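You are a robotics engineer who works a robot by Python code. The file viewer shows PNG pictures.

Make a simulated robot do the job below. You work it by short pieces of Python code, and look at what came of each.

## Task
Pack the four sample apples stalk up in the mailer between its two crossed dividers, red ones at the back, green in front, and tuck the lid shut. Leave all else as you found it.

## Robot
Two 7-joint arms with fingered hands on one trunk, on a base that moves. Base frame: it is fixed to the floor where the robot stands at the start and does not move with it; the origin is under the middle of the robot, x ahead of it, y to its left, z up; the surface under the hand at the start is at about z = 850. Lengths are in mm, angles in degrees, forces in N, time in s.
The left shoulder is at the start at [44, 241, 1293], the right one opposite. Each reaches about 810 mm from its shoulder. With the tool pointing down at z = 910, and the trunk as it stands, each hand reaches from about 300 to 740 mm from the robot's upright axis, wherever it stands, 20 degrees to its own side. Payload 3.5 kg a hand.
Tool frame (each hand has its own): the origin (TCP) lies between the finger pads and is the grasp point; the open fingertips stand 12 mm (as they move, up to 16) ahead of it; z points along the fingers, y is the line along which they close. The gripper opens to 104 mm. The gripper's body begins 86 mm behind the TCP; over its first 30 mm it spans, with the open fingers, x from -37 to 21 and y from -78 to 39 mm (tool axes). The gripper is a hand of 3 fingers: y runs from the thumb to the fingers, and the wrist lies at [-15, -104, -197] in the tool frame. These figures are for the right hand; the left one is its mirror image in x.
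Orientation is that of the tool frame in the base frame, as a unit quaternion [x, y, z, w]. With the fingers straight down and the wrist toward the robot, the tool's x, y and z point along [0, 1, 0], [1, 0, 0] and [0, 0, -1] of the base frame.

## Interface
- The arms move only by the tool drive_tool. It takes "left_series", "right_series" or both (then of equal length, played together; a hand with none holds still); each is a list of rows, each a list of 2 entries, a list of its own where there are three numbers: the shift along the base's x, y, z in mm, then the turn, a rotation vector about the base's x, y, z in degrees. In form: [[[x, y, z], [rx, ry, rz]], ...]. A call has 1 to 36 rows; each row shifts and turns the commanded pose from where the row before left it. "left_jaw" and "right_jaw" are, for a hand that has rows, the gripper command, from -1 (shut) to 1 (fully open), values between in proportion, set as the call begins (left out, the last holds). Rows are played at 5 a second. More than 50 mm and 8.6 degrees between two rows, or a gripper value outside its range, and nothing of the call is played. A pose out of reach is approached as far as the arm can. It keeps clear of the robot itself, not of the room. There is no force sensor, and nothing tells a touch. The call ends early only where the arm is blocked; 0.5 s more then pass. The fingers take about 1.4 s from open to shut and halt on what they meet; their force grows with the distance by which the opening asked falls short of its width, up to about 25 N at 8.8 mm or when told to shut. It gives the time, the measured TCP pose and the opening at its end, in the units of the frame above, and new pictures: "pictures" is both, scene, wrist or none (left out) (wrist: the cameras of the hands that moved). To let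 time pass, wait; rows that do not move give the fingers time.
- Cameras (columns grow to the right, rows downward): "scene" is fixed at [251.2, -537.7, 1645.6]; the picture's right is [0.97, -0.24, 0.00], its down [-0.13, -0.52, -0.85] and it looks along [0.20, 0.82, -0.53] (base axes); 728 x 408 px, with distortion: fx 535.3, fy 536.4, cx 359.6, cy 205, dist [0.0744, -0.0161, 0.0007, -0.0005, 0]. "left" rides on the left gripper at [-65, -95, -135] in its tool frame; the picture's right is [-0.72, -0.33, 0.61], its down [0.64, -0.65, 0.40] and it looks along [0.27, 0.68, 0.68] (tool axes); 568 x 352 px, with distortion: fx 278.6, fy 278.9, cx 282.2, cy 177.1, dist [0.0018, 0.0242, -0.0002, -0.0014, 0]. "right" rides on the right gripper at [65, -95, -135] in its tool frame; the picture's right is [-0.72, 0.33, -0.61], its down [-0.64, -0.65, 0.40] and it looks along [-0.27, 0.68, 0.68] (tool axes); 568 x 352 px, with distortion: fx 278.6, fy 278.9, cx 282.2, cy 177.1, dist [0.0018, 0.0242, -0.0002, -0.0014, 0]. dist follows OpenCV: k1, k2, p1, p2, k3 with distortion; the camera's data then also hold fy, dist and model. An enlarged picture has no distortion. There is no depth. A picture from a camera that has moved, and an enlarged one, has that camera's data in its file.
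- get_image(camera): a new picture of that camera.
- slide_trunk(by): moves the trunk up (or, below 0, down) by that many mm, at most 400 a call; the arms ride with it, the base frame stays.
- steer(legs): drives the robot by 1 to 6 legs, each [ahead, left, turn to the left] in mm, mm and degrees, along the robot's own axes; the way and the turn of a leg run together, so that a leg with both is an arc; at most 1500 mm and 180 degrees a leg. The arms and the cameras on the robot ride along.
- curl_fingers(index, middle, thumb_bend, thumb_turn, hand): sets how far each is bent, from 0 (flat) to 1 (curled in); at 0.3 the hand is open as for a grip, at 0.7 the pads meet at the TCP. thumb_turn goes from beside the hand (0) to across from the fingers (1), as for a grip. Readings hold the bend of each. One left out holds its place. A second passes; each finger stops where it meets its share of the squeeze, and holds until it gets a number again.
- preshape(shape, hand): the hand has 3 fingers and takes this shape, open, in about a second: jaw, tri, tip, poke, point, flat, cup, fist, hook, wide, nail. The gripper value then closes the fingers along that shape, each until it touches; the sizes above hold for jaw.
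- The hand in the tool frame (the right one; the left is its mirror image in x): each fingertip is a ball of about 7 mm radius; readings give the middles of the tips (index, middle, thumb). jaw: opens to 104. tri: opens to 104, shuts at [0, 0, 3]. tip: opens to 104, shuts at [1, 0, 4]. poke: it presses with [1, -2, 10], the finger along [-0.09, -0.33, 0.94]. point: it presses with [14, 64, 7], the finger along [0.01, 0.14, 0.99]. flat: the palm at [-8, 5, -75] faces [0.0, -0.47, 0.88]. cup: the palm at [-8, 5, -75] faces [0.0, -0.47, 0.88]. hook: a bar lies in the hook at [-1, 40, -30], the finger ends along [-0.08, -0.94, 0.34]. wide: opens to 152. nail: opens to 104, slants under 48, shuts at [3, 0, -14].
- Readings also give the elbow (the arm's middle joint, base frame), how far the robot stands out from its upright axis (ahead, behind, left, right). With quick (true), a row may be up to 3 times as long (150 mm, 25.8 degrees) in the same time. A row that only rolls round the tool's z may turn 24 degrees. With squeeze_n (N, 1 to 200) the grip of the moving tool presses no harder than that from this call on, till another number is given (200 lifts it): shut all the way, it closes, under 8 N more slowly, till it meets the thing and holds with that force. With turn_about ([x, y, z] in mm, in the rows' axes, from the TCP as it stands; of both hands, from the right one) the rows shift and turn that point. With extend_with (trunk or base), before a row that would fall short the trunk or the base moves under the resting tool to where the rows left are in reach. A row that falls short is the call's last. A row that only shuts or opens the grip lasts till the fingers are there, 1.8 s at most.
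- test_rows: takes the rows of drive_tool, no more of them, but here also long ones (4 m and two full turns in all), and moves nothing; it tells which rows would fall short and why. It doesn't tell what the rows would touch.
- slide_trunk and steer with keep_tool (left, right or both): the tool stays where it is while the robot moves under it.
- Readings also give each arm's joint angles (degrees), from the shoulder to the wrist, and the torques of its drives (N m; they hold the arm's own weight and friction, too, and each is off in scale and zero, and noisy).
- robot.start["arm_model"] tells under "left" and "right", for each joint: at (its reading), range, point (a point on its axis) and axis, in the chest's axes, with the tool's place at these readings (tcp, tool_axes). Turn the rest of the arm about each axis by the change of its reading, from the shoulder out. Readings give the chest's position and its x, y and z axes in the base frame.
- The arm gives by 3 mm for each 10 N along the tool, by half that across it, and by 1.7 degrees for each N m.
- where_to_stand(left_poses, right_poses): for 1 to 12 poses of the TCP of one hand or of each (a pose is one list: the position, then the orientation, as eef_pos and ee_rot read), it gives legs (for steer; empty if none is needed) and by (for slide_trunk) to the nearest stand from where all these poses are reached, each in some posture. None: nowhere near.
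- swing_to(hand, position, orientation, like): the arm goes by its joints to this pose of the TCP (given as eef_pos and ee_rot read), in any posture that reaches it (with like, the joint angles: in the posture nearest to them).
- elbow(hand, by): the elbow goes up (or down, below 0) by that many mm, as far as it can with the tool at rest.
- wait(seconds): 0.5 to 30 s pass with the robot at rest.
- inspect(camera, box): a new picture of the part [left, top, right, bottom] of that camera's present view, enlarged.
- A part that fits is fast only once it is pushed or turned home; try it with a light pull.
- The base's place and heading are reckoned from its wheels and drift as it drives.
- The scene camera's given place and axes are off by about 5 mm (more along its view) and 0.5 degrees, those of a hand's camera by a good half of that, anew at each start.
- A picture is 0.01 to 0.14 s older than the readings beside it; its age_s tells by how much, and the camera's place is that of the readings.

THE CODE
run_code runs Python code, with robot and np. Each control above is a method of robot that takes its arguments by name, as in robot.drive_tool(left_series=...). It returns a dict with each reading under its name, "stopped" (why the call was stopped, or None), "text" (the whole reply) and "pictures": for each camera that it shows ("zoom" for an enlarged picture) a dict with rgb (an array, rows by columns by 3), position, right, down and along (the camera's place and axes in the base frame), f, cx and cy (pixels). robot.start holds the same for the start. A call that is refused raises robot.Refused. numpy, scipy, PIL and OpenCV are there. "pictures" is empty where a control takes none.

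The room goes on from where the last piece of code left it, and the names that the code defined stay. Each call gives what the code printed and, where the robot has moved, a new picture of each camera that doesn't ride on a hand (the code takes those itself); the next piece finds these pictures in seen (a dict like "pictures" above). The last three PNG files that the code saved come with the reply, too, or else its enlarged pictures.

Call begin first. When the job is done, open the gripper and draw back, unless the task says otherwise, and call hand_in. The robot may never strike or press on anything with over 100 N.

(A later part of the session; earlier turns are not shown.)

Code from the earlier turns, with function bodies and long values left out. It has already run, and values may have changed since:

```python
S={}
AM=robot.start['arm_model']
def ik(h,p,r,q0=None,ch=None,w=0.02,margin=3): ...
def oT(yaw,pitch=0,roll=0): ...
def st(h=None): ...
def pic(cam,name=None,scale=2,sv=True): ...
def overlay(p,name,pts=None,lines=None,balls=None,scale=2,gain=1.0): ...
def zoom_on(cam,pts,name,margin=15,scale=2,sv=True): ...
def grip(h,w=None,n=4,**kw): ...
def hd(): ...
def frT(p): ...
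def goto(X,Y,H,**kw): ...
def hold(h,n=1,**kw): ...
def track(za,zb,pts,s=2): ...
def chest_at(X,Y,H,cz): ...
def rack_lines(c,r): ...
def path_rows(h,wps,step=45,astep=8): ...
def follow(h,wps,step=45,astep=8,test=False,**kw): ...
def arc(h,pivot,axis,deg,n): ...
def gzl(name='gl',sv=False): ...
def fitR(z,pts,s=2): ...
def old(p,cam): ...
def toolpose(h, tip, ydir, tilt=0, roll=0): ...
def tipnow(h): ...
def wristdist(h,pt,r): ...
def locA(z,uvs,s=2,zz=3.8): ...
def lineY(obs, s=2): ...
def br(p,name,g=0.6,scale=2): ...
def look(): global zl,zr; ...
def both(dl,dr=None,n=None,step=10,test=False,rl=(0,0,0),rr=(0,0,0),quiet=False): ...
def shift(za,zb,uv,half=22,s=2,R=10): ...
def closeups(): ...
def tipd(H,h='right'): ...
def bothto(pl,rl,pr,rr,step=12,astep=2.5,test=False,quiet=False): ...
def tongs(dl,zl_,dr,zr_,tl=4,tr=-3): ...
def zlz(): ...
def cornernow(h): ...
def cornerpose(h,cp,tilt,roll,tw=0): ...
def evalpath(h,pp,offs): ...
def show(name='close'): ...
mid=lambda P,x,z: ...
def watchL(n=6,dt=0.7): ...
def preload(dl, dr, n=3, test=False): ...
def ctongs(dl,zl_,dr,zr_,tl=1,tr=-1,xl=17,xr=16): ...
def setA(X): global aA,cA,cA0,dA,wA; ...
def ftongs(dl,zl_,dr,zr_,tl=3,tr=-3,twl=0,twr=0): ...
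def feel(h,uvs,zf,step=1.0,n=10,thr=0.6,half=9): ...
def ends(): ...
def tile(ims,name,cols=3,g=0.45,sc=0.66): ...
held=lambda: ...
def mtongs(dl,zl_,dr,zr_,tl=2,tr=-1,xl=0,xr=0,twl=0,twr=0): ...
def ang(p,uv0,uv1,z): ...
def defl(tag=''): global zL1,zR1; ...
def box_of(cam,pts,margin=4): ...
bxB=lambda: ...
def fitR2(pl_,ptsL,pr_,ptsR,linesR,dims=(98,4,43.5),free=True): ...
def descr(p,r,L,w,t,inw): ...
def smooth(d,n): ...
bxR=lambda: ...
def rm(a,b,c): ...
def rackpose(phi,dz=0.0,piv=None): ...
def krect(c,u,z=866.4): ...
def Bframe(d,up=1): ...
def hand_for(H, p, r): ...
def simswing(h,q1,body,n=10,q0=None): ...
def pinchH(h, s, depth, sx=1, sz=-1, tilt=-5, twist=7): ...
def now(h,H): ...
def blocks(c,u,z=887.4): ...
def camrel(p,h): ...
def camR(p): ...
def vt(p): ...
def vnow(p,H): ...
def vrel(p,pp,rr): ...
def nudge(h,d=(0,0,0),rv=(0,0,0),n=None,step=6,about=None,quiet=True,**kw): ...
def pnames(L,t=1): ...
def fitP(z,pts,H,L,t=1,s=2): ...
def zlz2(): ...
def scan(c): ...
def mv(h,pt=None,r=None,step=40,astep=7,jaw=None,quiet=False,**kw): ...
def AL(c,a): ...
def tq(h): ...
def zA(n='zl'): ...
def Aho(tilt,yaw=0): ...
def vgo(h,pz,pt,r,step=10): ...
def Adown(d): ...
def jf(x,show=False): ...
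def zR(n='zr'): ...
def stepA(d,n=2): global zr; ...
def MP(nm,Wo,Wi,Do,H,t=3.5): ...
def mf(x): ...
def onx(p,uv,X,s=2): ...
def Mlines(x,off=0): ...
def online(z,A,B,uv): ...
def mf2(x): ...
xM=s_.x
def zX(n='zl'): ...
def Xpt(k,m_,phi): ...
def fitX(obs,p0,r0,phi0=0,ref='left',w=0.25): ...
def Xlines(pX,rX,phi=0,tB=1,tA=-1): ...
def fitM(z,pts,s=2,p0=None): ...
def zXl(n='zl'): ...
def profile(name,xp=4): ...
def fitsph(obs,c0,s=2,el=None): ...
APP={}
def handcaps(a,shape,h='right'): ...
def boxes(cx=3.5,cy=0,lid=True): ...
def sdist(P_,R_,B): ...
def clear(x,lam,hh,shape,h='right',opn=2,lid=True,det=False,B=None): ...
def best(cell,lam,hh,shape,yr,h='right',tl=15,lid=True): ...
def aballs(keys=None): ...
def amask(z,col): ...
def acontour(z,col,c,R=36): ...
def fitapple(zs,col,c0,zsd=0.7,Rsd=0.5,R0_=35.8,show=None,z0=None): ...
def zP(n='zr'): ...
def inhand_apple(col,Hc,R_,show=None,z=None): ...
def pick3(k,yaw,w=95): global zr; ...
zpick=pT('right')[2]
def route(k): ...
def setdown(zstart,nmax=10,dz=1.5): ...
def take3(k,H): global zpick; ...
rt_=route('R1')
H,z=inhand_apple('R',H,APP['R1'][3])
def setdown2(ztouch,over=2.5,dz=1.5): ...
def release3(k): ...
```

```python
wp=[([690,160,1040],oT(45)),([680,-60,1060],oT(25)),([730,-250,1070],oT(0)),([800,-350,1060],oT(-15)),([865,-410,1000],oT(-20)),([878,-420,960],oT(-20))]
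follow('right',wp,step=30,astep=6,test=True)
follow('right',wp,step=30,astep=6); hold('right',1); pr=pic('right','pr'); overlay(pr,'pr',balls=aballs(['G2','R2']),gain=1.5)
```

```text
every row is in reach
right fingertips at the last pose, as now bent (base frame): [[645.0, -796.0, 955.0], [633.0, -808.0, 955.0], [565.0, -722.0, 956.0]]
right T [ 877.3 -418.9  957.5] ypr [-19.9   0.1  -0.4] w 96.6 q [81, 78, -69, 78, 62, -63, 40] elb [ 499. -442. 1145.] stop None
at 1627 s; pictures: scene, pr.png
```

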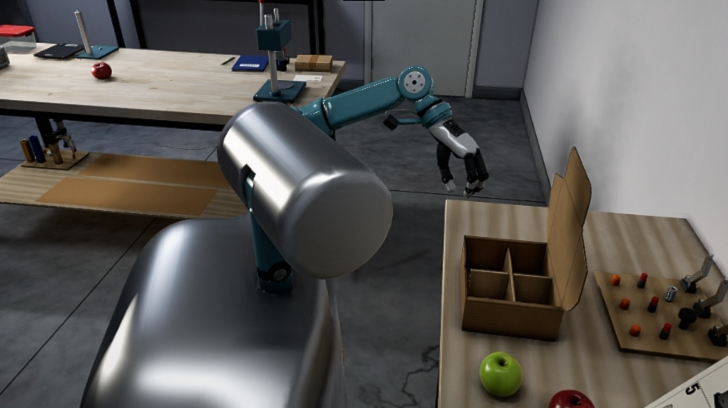

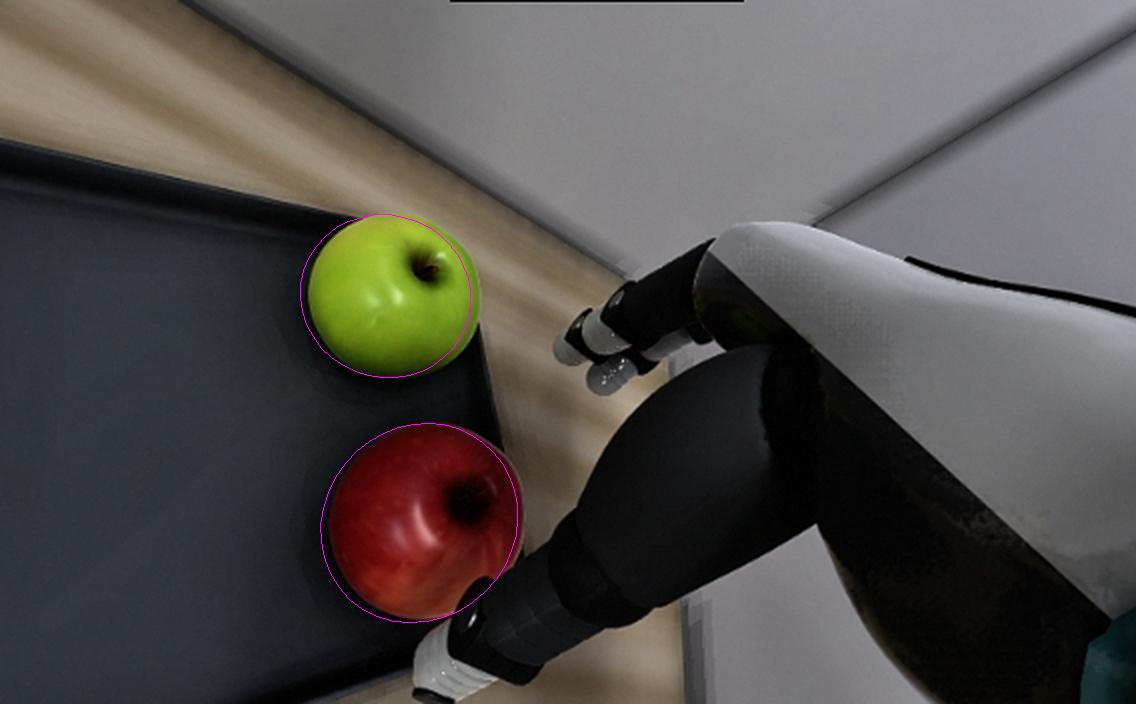

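```python
APP['R2']=np.r_[879,-421,886,36]; APP['G2']=fitapple([pr],'G',[969,-386,886],z0=886)
H=pick3('R2',-20); st('right')
```

```text
apple G [ 966.6 -385.2  886.1   36.1] inliers 111 of 121
apple R [ 878.2 -421.1  886.    35.8] inliers 181 of 198
apple R [ 878.1 -422.3  886.    35.8] inliers 157 of 187
apple R [ 880.7 -421.   883.8   35.8] inliers 141 of 173
   in tool [0.3 2.1 4.6] w 96.6 [5.5, 53.6, 3.6] [0.4, -54.6, 3.3]
right T [ 878.7 -421.   889.7] ypr [-19.9   0.4   0.4] w 96.6 q [72, 76, -71, 75, 61, -52, 44] elb [ 503. -435. 1131.] stop None
at 1631 s; pictures: scene, ap0.png
```

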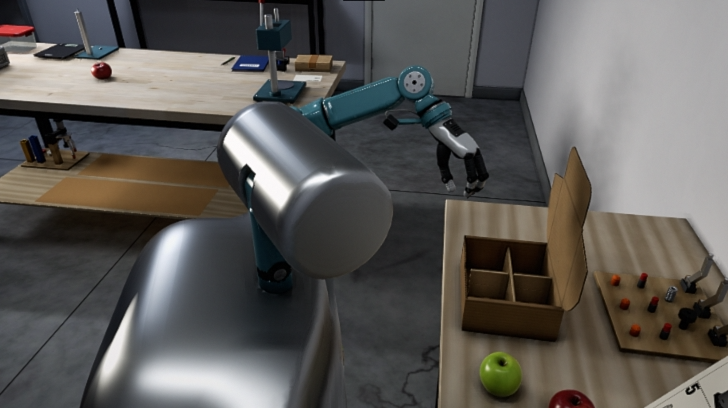

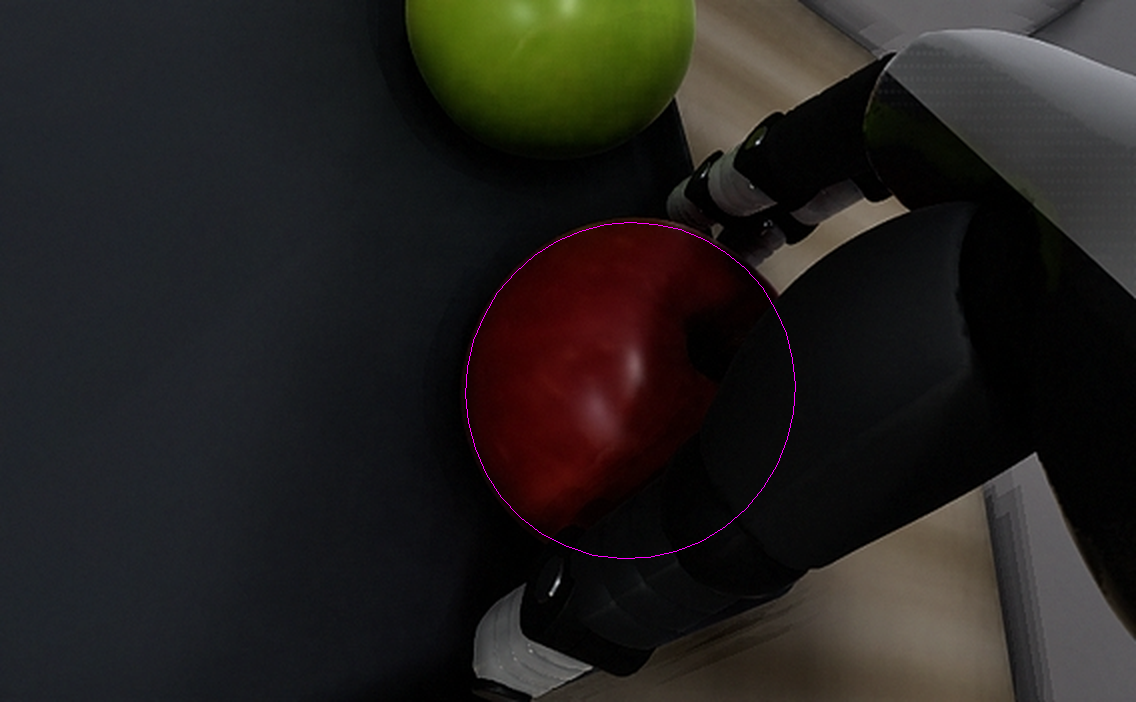

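```python
H=take3('R2',H)
```

```text
right w 64.0 [[6.3, 36.4, 3.6], [-11.5, 36.8, 4.3], [0.0, -42.3, 2.9]] [0.47, 0.48, 0.44, 0.99] None
apple R [ 881.1 -421.1  882.8   35.8] inliers 138 of 175
   in tool [0.3 2.4 5.6] w 64.0 [6.3, 36.4, 3.6] [0.0, -42.3, 2.9]
apple R [ 881.  -422.3  904.    35.8] inliers 139 of 172
   in tool [0.2 1.1 5. ] w 64.1 [6.3, 36.4, 3.6] [-1.0, -42.0, 2.7]
zpick 888.4274783296007
at 1635 s; pictures: scene, ap0.png
```

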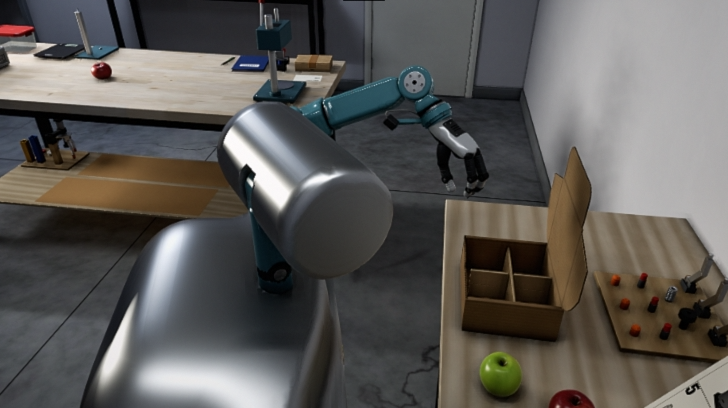

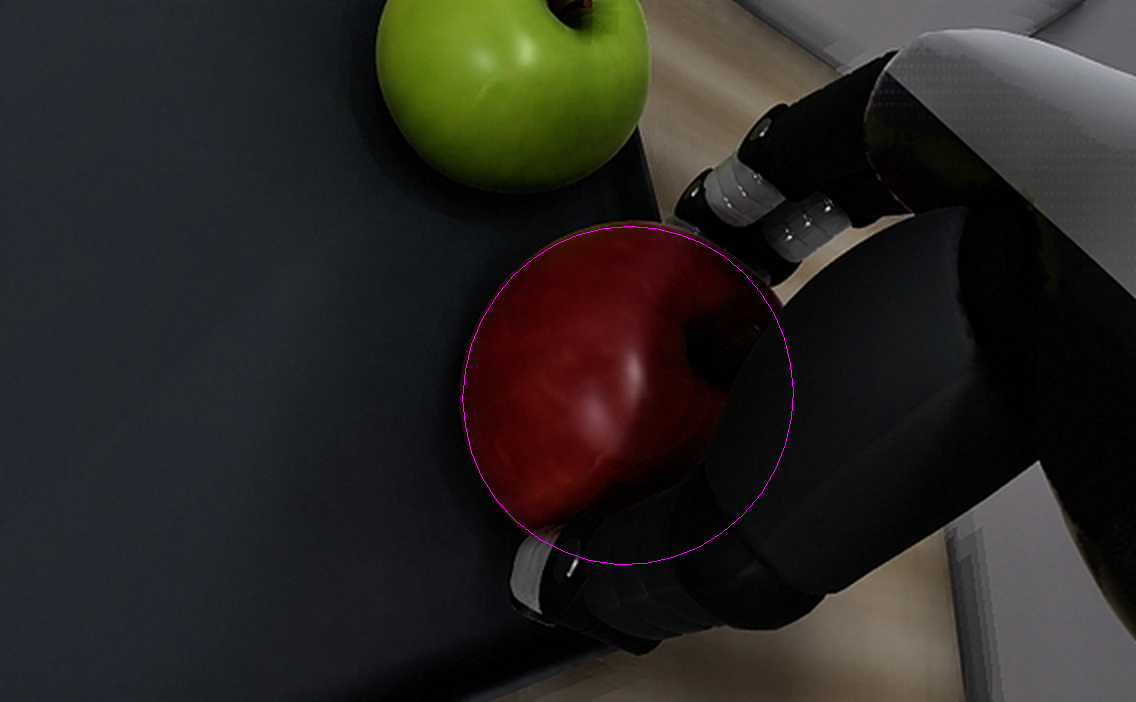

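```python
follow('right',route('R2'),step=25,astep=5); hold('right',1)
H,z=inhand_apple('R',H,APP['R2'][3]); pl=pic('left','pl'); pr=pic('right','pr')
b=[([690,100,881],36),([580,160,881],36)]
overlay(pl,'pl',balls=b,gain=1.2); overlay(pr,'pr',balls=b,gain=1.2)
```

```text
right T [690.3 100.  988.7] ypr [49.9 -0.1 -0.3] w 64.4 q [89, 35, -73, 116, 61, -77, 44] elb [ 627. -262. 1124.] stop None
apple R [691.2 101.4 982.9  35.8] inliers 139 of 182
   in tool [0.3 2.1 5.5] w 64.4 [6.3, 36.4, 3.6] [-0.3, -41.8, 3.3]
at 1642 s; pictures: scene, pl.png, pr.png
```

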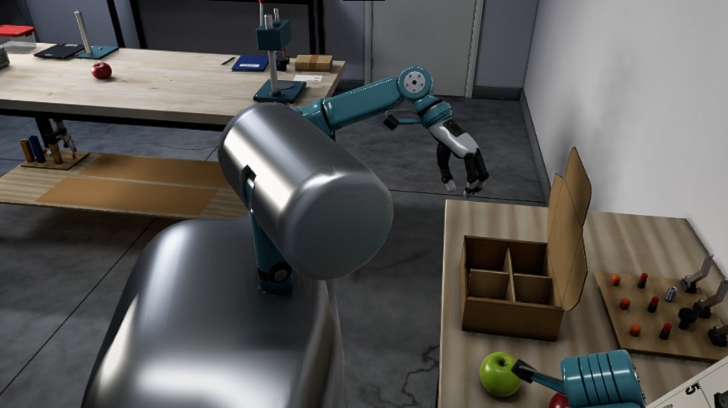

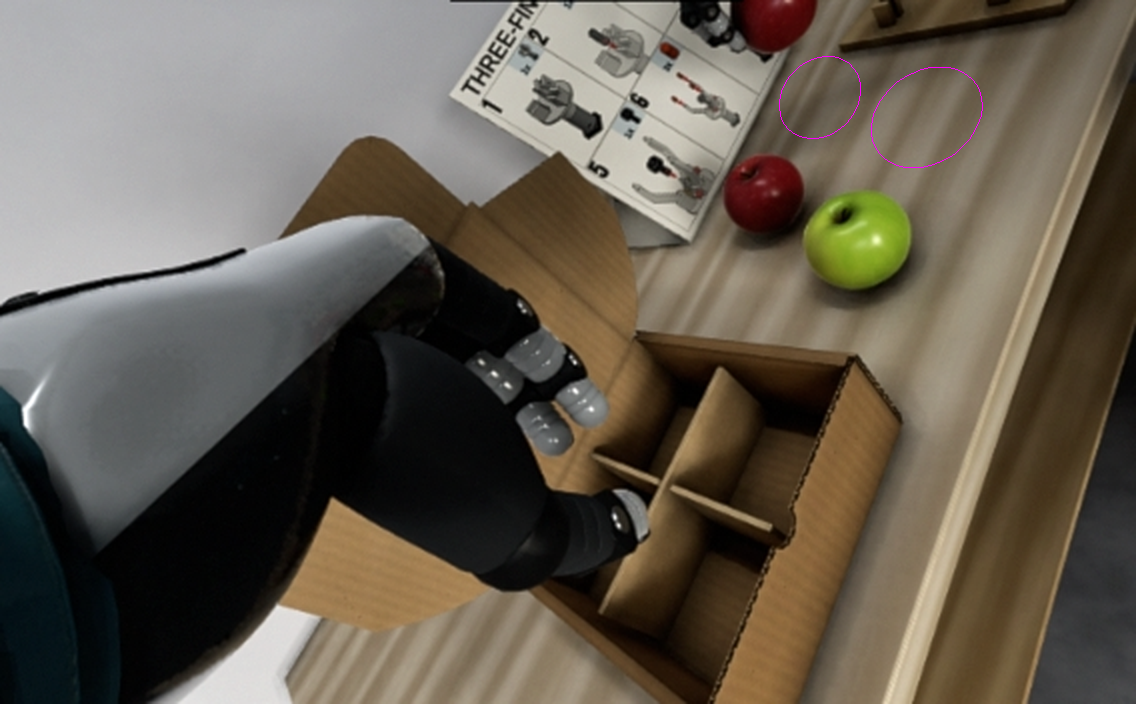

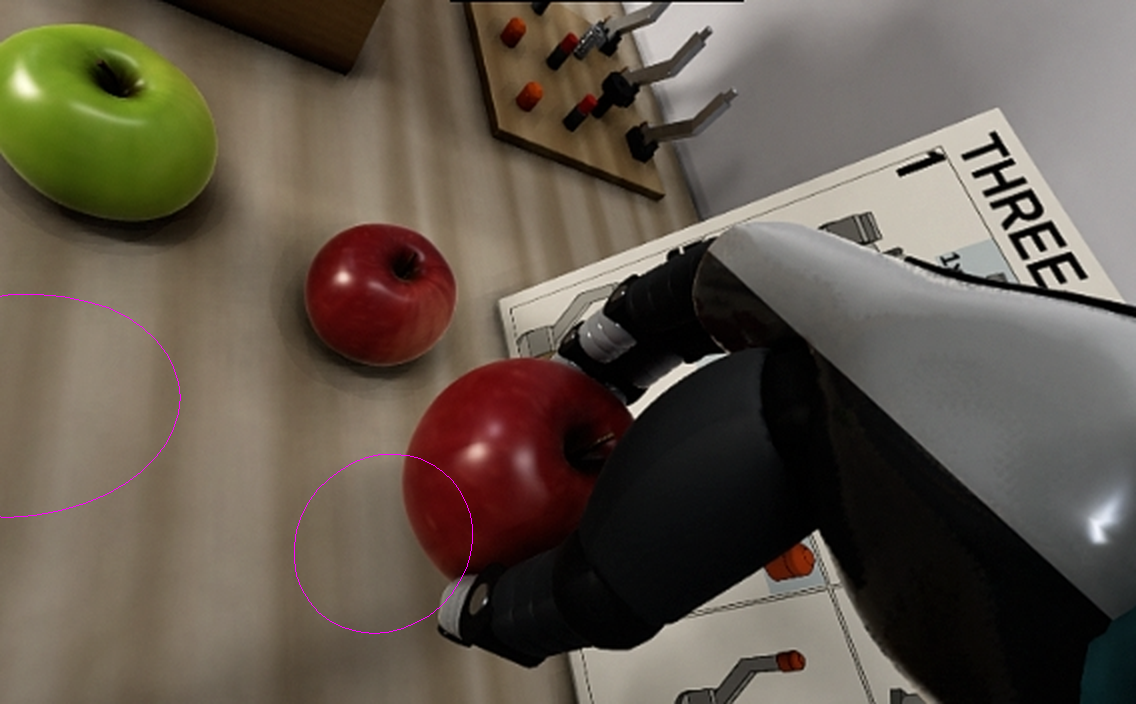

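```python
setdown2(zpick-4.5)
release3('R2')
```

```text
0 886.6 [ 0.31  0.02  0.18 -0.07] [-0.08  0.01  0.99]
1 885.0 [-0.22  0.33  0.13 -0.04] [0.62 0.19 0.96]
2 884.6 [-1.77 -0.1  -0.66 -0.07] [0.72 0.66 0.96]
right w 75.6 [[5.6, 43.6, 4.1], [-11.1, 43.7, 3.8], [0.4, -45.3, 2.6]] [0.42, 0.41, 0.41, 0.99] None
right w 96.1 [[5.1, 55.4, 4.8], [-11.4, 53.9, 4.3], [0.0, -54.8, 2.9]] [0.33, 0.34, 0.33, 0.98] None
apple R [688.7 100.5 879.2  35.8] inliers 140 of 163
   in tool [0.4 1.8 3.8] w 96.1 [5.1, 55.4, 4.8] [0.0, -54.8, 2.9]
apple R [687.2  99.8 881.3  35.4] inliers 301 of 362
right T [688.2 101.9 993. ] ypr [49.9 -0.  -0.4] w 96.1 q [89, 35, -73, 116, 61, -77, 45] elb [ 628. -257. 1122.] stop None
at 1656 s; pictures: scene, ap0.png, ap1.png
```

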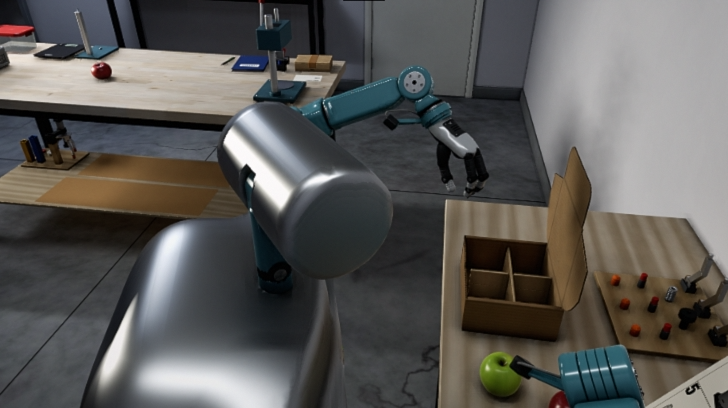

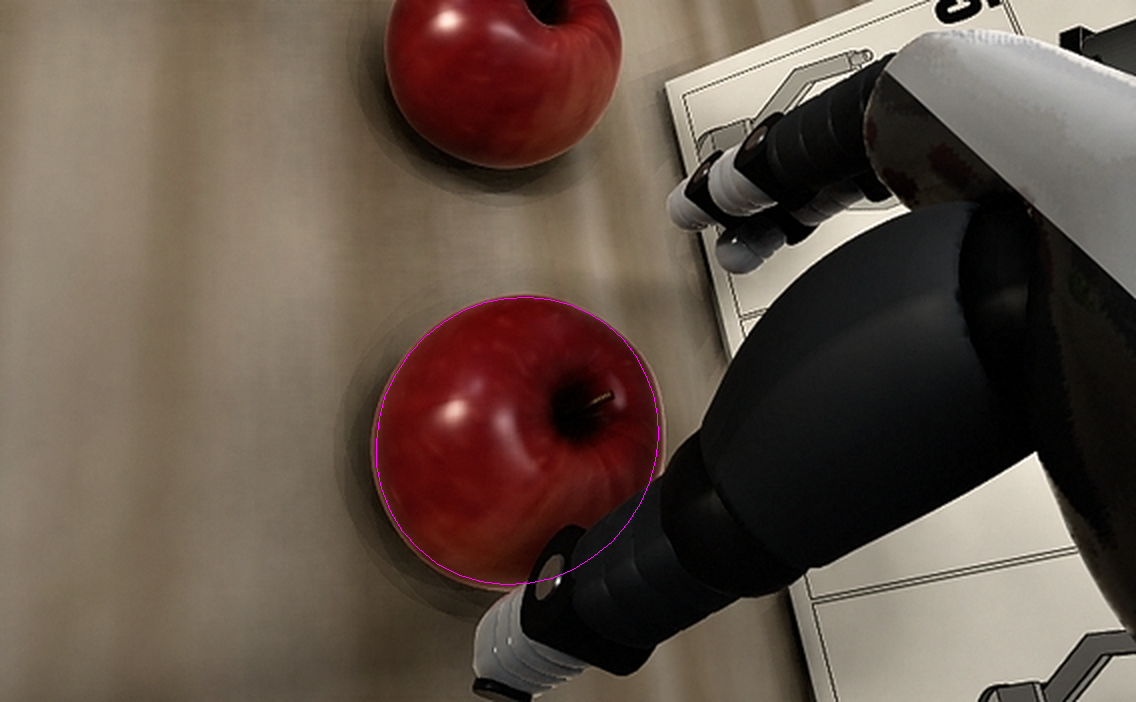

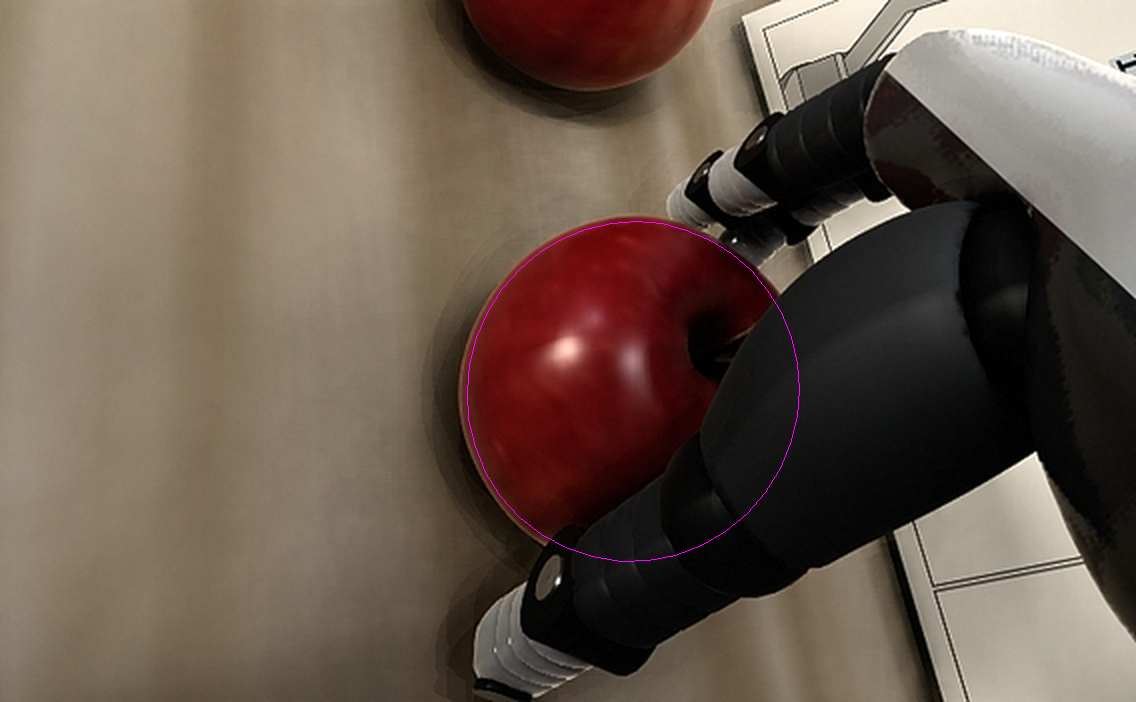

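```python
wp=[([688,70,1050],oT(45)),([680,-60,1060],oT(25)),([730,-250,1070],oT(0)),([830,-340,1060],oT(-10)),([950,-380,1000],oT(-10)),([967,-385,960],oT(-10))]
follow('right',wp,step=30,astep=6,test=True)
follow('right',wp,step=30,astep=6); H=pick3('G2',-10); st('right')
```

```text
every row is in reach
right fingertips at the last pose, as now bent (base frame): [[746.0, -798.0, 956.0], [736.0, -812.0, 956.0], [654.0, -739.0, 958.0]]
right T [ 965.5 -385.9  959.8] ypr [-10.2   0.1  -0.1] w 96.1 q [88, 55, -65, 43, 66, -60, 13] elb [ 580. -361. 1136.] stop None
apple G [ 967.7 -384.5  886.    35.9] inliers 179 of 199
apple G [ 968.6 -384.3  886.    35.7] inliers 157 of 185
apple G [ 968.4 -384.9  885.8   35.7] inliers 138 of 166
   in tool [0.5 0.2 2.7] w 96.1 [6.3, 54.4, 4.6] [0.0, -54.8, 2.9]
right T [ 968.4 -383.8  889.1] ypr [-9.7  0.1 -0.1] w 96.1 q [80, 52, -63, 38, 68, -51, 11] elb [ 586. -346. 1106.] stop None
at 1665 s; pictures: scene, ap0.png
```

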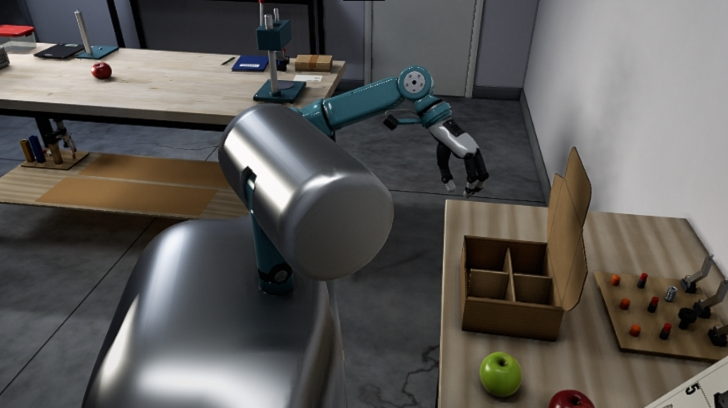

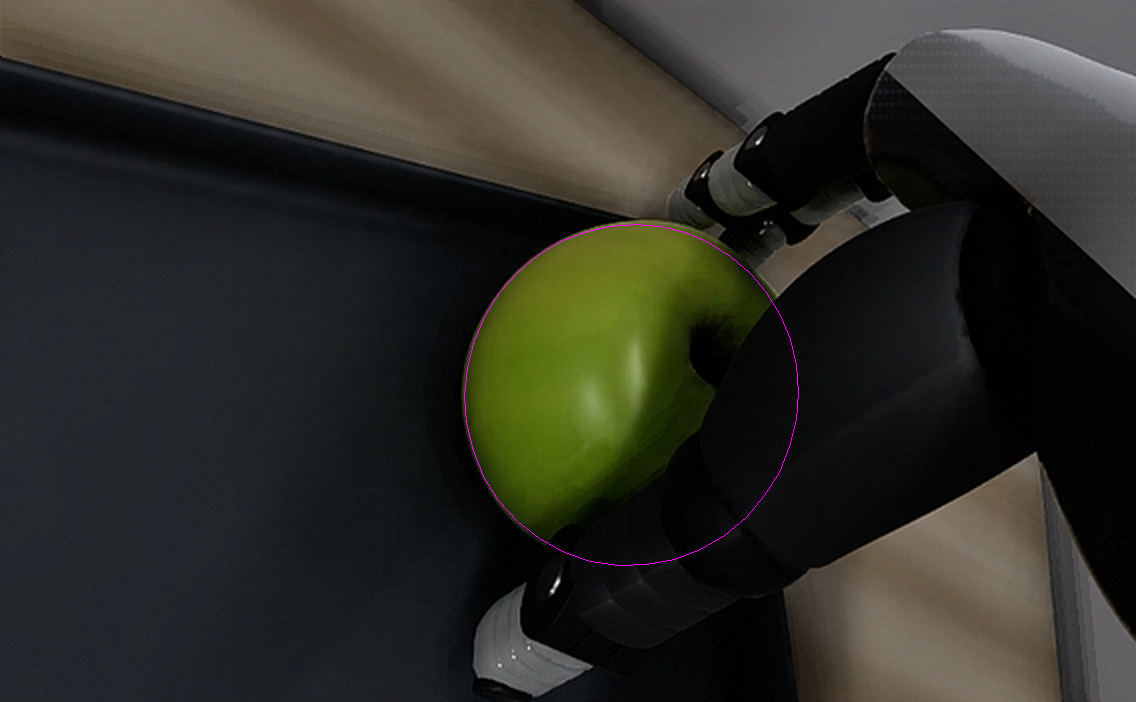

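```python
H=take3('G2',H)
```

```text
right w 65.9 [[5.5, 36.6, 3.9], [-9.8, 35.9, 4.6], [0.0, -42.6, 3.2]] [0.47, 0.47, 0.43, 0.99] None
apple G [ 968.7 -385.3  885.6   35.7] inliers 139 of 161
   in tool [0.3 0.4 2.7] w 65.9 [5.5, 36.6, 3.9] [0.0, -42.6, 3.2]
apple G [ 969.6 -386.   905.4   35.7] inliers 140 of 163
   in tool [-0.1 -0.2  2.6] w 65.8 [5.5, 36.6, 3.9] [-0.7, -42.1, 3.4]
zpick 888.523321640397
at 1670 s; pictures: scene, ap0.png
```

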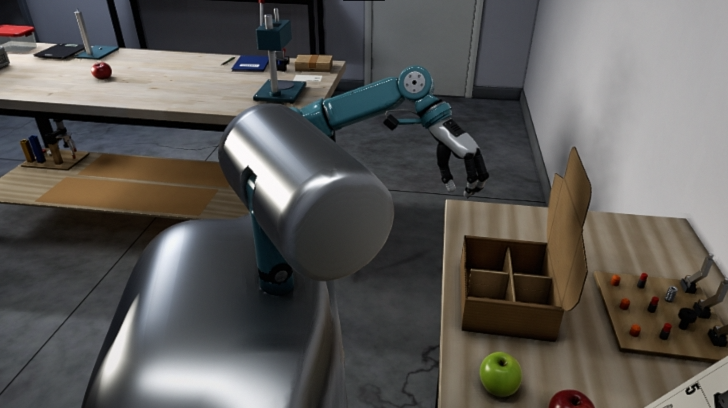

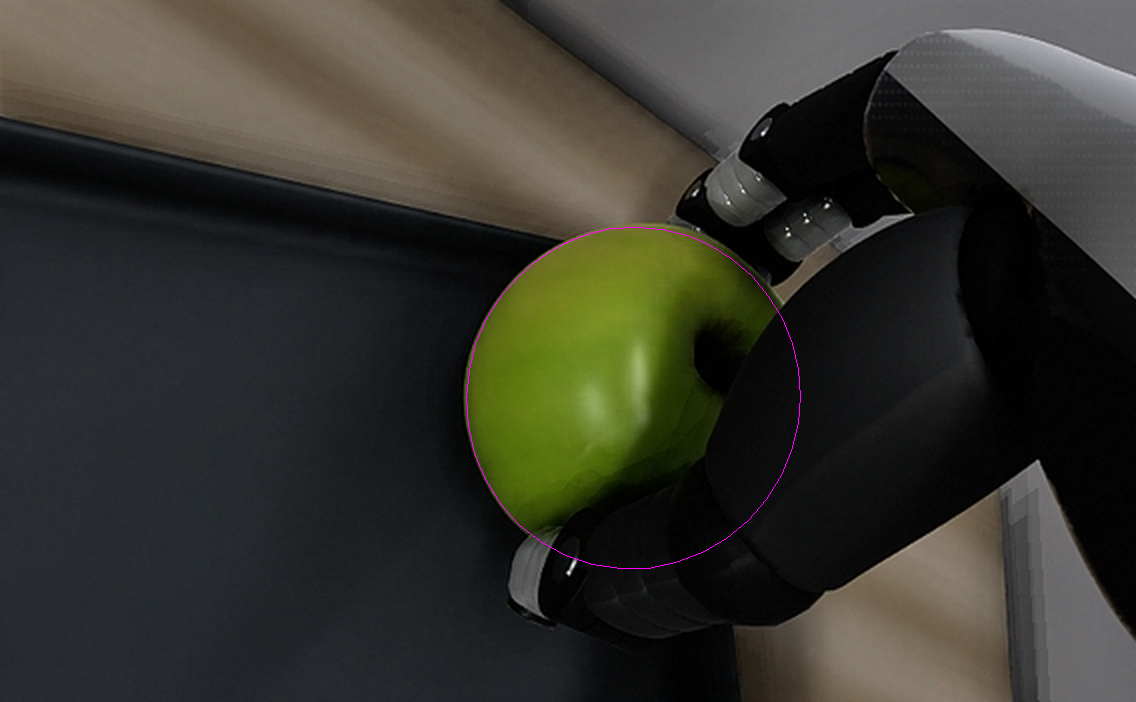

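```python
rt_=route('G2'); follow('right',rt_,step=25,astep=5,test=True); follow('right',rt_,step=25,astep=5); hold('right',1)
H,z=inhand_apple('G',H,APP['G2'][3]); pl=pic('left','pl'); pr=pic('right','pr')
```

```text
every row is in reach
right fingertips at the last pose, as now bent (base frame): [[620.0, -90.0, 985.0], [626.0, -106.0, 985.0], [551.0, -128.0, 986.0]]
right T [580.9 161.8 988.5] ypr [49.9  0.2  0.4] w 65.7 q [91, 20, -78, 125, 55, -88, 67] elb [ 635. -182. 1131.] stop None
apple G [581.7 160.3 985.8  35.7] inliers 132 of 159
   in tool [-0.3  0.6  3.3] w 65.7 [5.5, 36.6, 3.9] [0.7, -41.5, 2.8]
at 1677 s; pictures: scene, pl.png, pr.png
```

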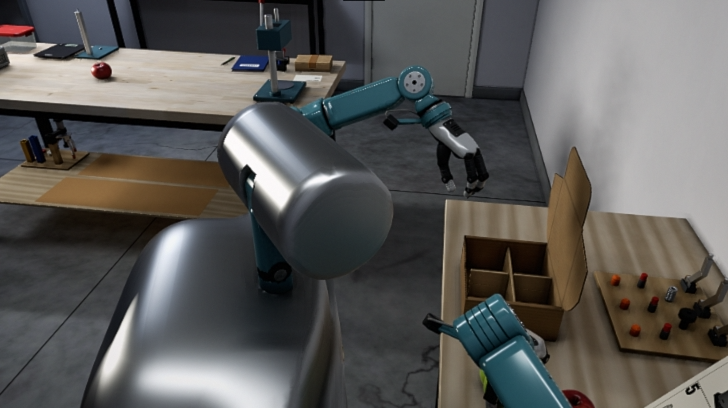

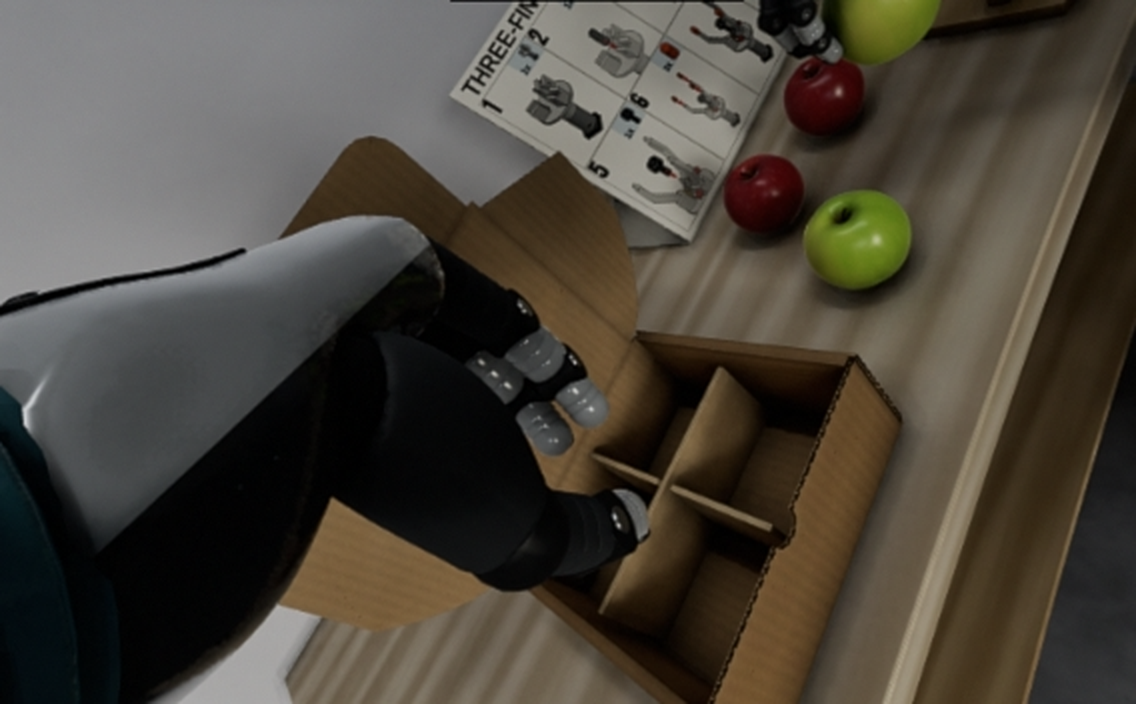

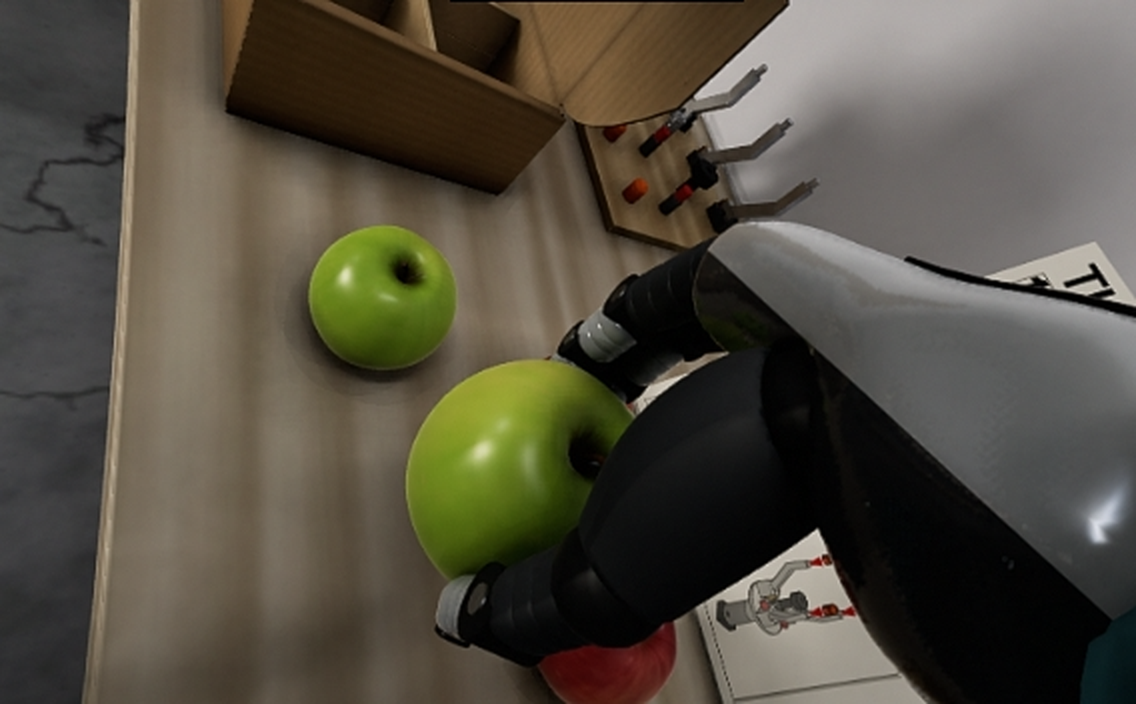

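```python
setdown2(zpick-4.5)
release3('G2'); APP['G1']=np.r_[591.6,280.4,881,36]
```

```text
0 886.0 [-0.16  0.29  0.19  0.  ] [-0.03 -0.02  1.  ]
1 884.6 [-0.3   0.52 -0.03  0.01] [-0.04 -0.01  1.  ]
2 883.8 [-0.81  0.6  -0.11 -0.05] [ 0.6  -0.    0.99]
3 883.5 [-1.56  0.32 -0.72 -0.16] [ 0.91 -0.29  0.99]
right w 74.9 [[5.9, 43.3, 4.0], [-10.7, 44.1, 3.2], [0.1, -45.5, 3.4]] [0.42, 0.42, 0.41, 0.99] None
right w 95.1 [[5.8, 55.3, 4.2], [-11.7, 54.7, 3.5], [0.0, -54.1, 2.8]] [0.33, 0.33, 0.33, 0.97] None
apple G [578.8 160.  880.9  35.7] inliers 137 of 161
   in tool [-0.1 -0.2  1.1] w 95.1 [5.8, 55.3, 4.2] [0.0, -54.1, 2.8]
apple G [579.4 160.  881.3  35.6] inliers 277 of 356
right T [580.9 159.4 994.4] ypr [49.9 -0.1 -0.1] w 95.1 q [92, 19, -77, 125, 55, -89, 67] elb [ 634. -177. 1128.] stop None
at 1691 s; pictures: scene, ap0.png, ap1.png
```

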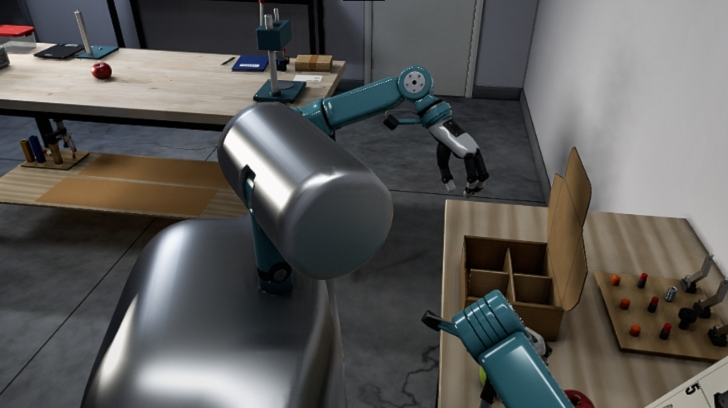

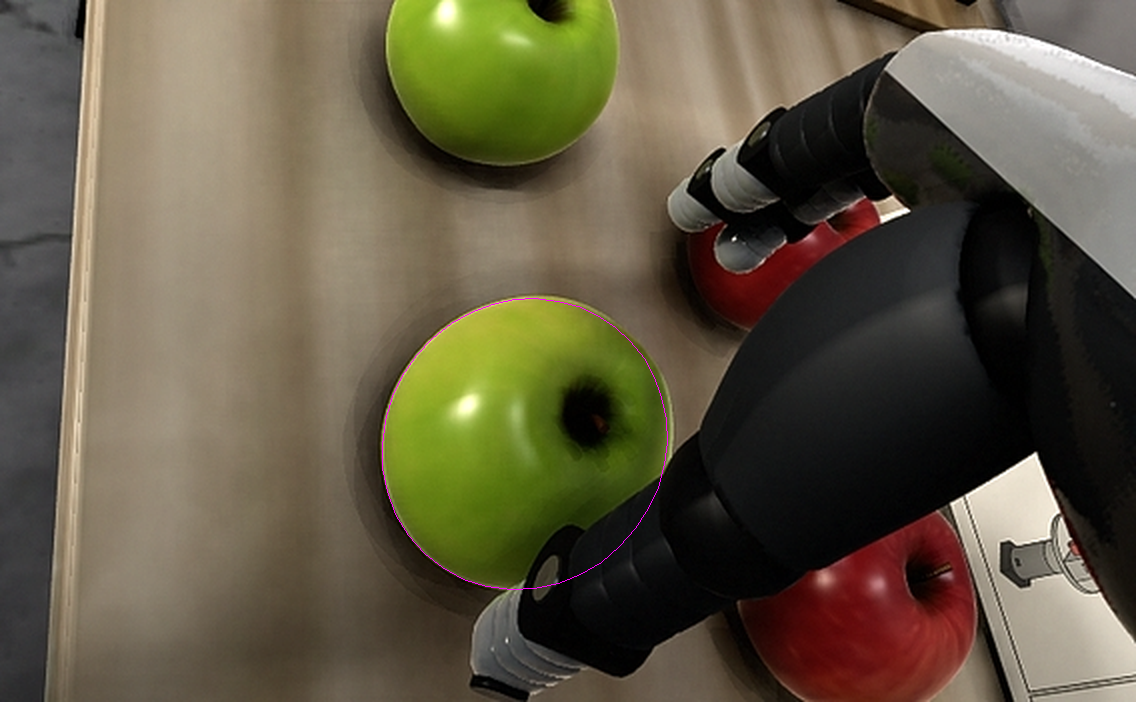

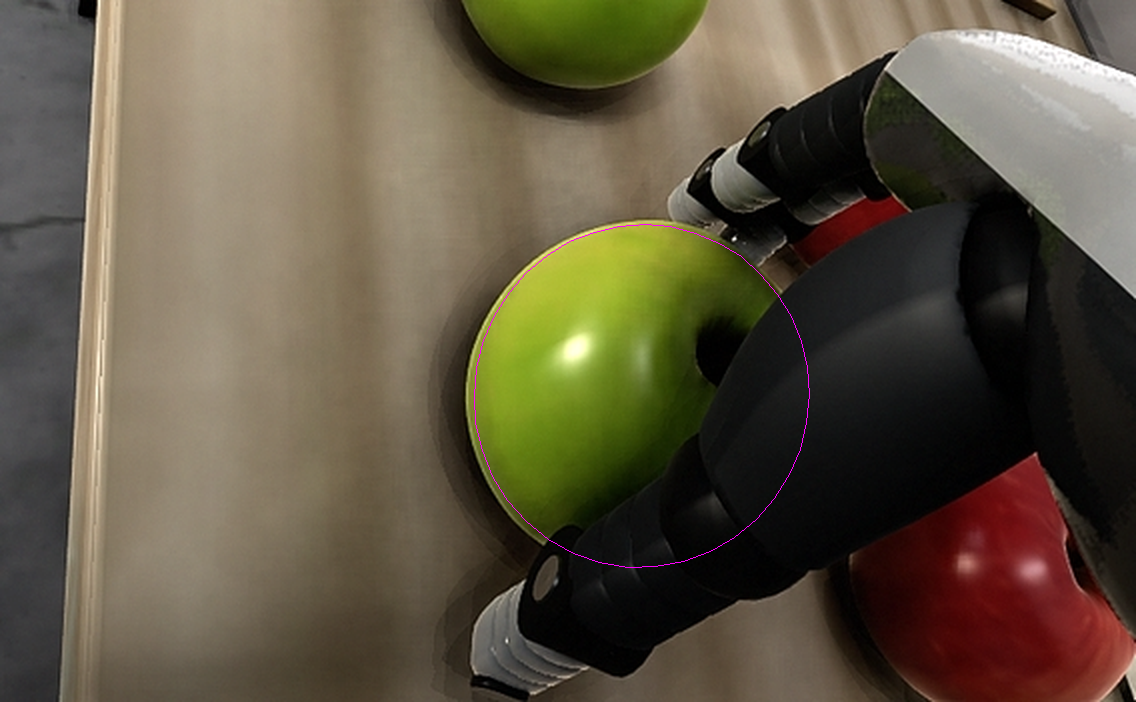

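```python
print(AM['right']['range'])
CELL={'fr':(-38.8,-50),'fl':(-38.7,49),'br':(45,-49.5),'bl':(45.2,49.4)}
poses=[(np.r_[APP[k][:2],z],y) for k,y in (('R2',51),('G2',46),('R1',51),('G1',46)) for z in (900,)]+[(np.r_[xM[0]+CELL[c][0],xM[1]+CELL[c][1],z],51 if c[0]=='b' else 46) for c in CELL for z in (905,1000)]
rg=np.array(AM['right']['range'])
for X,Y,Hh,cz in [(196,23,15,1168),(150,250,15,1168),(150,350,15,1168),(130,450,15,1168),(150,400,0,1168),(120,500,0,1168),(150,350,25,1168),(150,400,15,1220)]:
    ch=chest_at(X,Y,Hh,cz); q=np.array(S['right_joint angles']); out=[]
    for p,y in poses:
        q,e=ik('right',frT(p),oT(y),q,ch); out.append((int(np.minimum(q-rg[:,0],rg[:,1]-q).min()),round(e)))
    print((X,Y,Hh,cz),out,q.round())
```

```text
[[-66.0, 170.0], [-23.0, 147.0], [-147.0, 147.0], [2.0, 144.0], [-164.0, 164.0], [-115.0, 115.0], [-172.0, 172.0]]
(196, 23, 15, 1168) [(30, 0), (21, 0), (35, 0), (20, 0), (3, 74), (3, 73), (3, 158), (3, 156), (3, 71), (3, 69), (3, 157), (3, 153)] [100. -20. -90.  55.  61. -48.  50.]
(150, 250, 15, 1168) [(27, 0), (3, 6), (32, 0), (13, 0), (30, 0), (25, 0), (11, 0), (10, 0), (32, 0), (31, 0), (11, 0), (11, 0)] [ 94. -12. -73.  59.  56. -71.  33.]
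(150, 350, 15, 1168) [(32, 0), (3, 1), (29, 0), (4, 0), (21, 0), (20, 0), (31, 0), (29, 0), (38, 0), (37, 0), (33, 0), (33, 0)] [ 95.  10. -78.  88.  61. -73.  42.]
(130, 450, 15, 1168) [(48, 0), (15, 0), (39, 0), (8, 0), (11, 0), (10, 0), (24, 0), (23, 0), (30, 0), (29, 0), (42, 0), (41, 0)] [ 94.  29. -77. 103.  65. -72.  39.]
(150, 400, 0, 1168) [(49, 0), (16, 0), (45, 0), (16, 0), (28, 0), (19, 0), (19, 0), (16, 0), (35, 0), (28, 0), (17, 0), (16, 0)] [ 83.  -7. -63.  78.  52. -80.  23.]
(120, 500, 0, 1168) [(44, 0), (32, 0), (51, 0), (24, 0), (23, 0), (22, 0), (33, 0), (24, 0), (44, 0), (30, 0), (32, 0), (31, 0)] [ 81.   9. -59.  88.  58. -81.  17.]
(150, 350, 25, 1168) [(27, 0), (3, 19), (22, 0), (3, 25), (11, 0), (10, 0), (30, 0), (29, 0), (26, 0), (25, 0), (44, 0), (43, 0)] [102.  26. -88. 101.  64. -69.  54.]
(150, 400, 15, 1220) [(44, 0), (13, 0), (38, 0), (10, 0), (20, 0), (15, 0), (37, 0), (29, 0), (38, 0), (33, 0), (40, 0), (41, 0)] [ 83.  18. -76.  94.  55. -71.  39.]
at 1691 s; pictures: none, as the robot has not moved
```

```python
mv('right',[560,160,1060],oT(46),step=25)
goto(120,500,hd()); goto(120,500,0); st()
mv('left',[520,720,1080],oT(-50),step=35); mv('right',[520,330,1060],oT(35),step=35); hold('right',1); st()
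pl=pic('left','pl'); pr=pic('right','pr'); overlay(pl,'pl',lines=Mlines(xM),balls=aballs()); overlay(pr,'pr',lines=Mlines(xM),balls=aballs())
```

```text
right T [ 558.4  161.5 1059.4] ypr [46.2  0.1  0.1] w 95.1 q [99, 15, -70, 125, 65, -97, 74] elb [ 635. -153. 1176.] stop None
base T [117.03 499.99] 15.009688277111465 out [479.0, 240.0, 611.0, 360.0] chest z 1167.7
base T [117.62 500.16] 0.40968827711146716 out [479.0, 240.0, 611.0, 360.0] chest z 1166.3
left T [ 545.7  917.7 1101.4] ypr [-50.2  10.   -0.1] w 26.7 q [84, 92, -54, 100, 125, -74, -40] elb [ 209. 1043. 1177.] stop None
right T [ 503.1  534.8 1058.9] ypr [31.1  0.2  0.2] w 95.1 q [99, 15, -70, 125, 65, -97, 73] elb [ 497.  210. 1174.] stop None
left T [ 520.9  718.4 1079.8] ypr [-49.8   0.1  -0. ] w 26.7 q [92, 70, -55, 129, 99, -76, 11] elb [ 320. 1015. 1163.] stop None
right T [ 520.6  330.4 1059.5] ypr [34.9  0.1  0.1] w 95.1 q [88, 60, -55, 138, 81, -84, 42] elb [ 368.   10. 1150.] stop None
left T [ 519.5  719.2 1080. ] ypr [-49.8   0.1  -0.1] w 26.7 q [91, 71, -55, 130, 99, -76, 10] elb [ 314. 1019. 1164.] stop None
right T [ 520.6  330.3 1059.5] ypr [34.7 -0.1 -0.1] w 95.1 q [88, 60, -55, 138, 81, -84, 42] elb [ 370.    9. 1148.] stop None
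at 1701 s; pictures: scene, pl.png, pr.png
```

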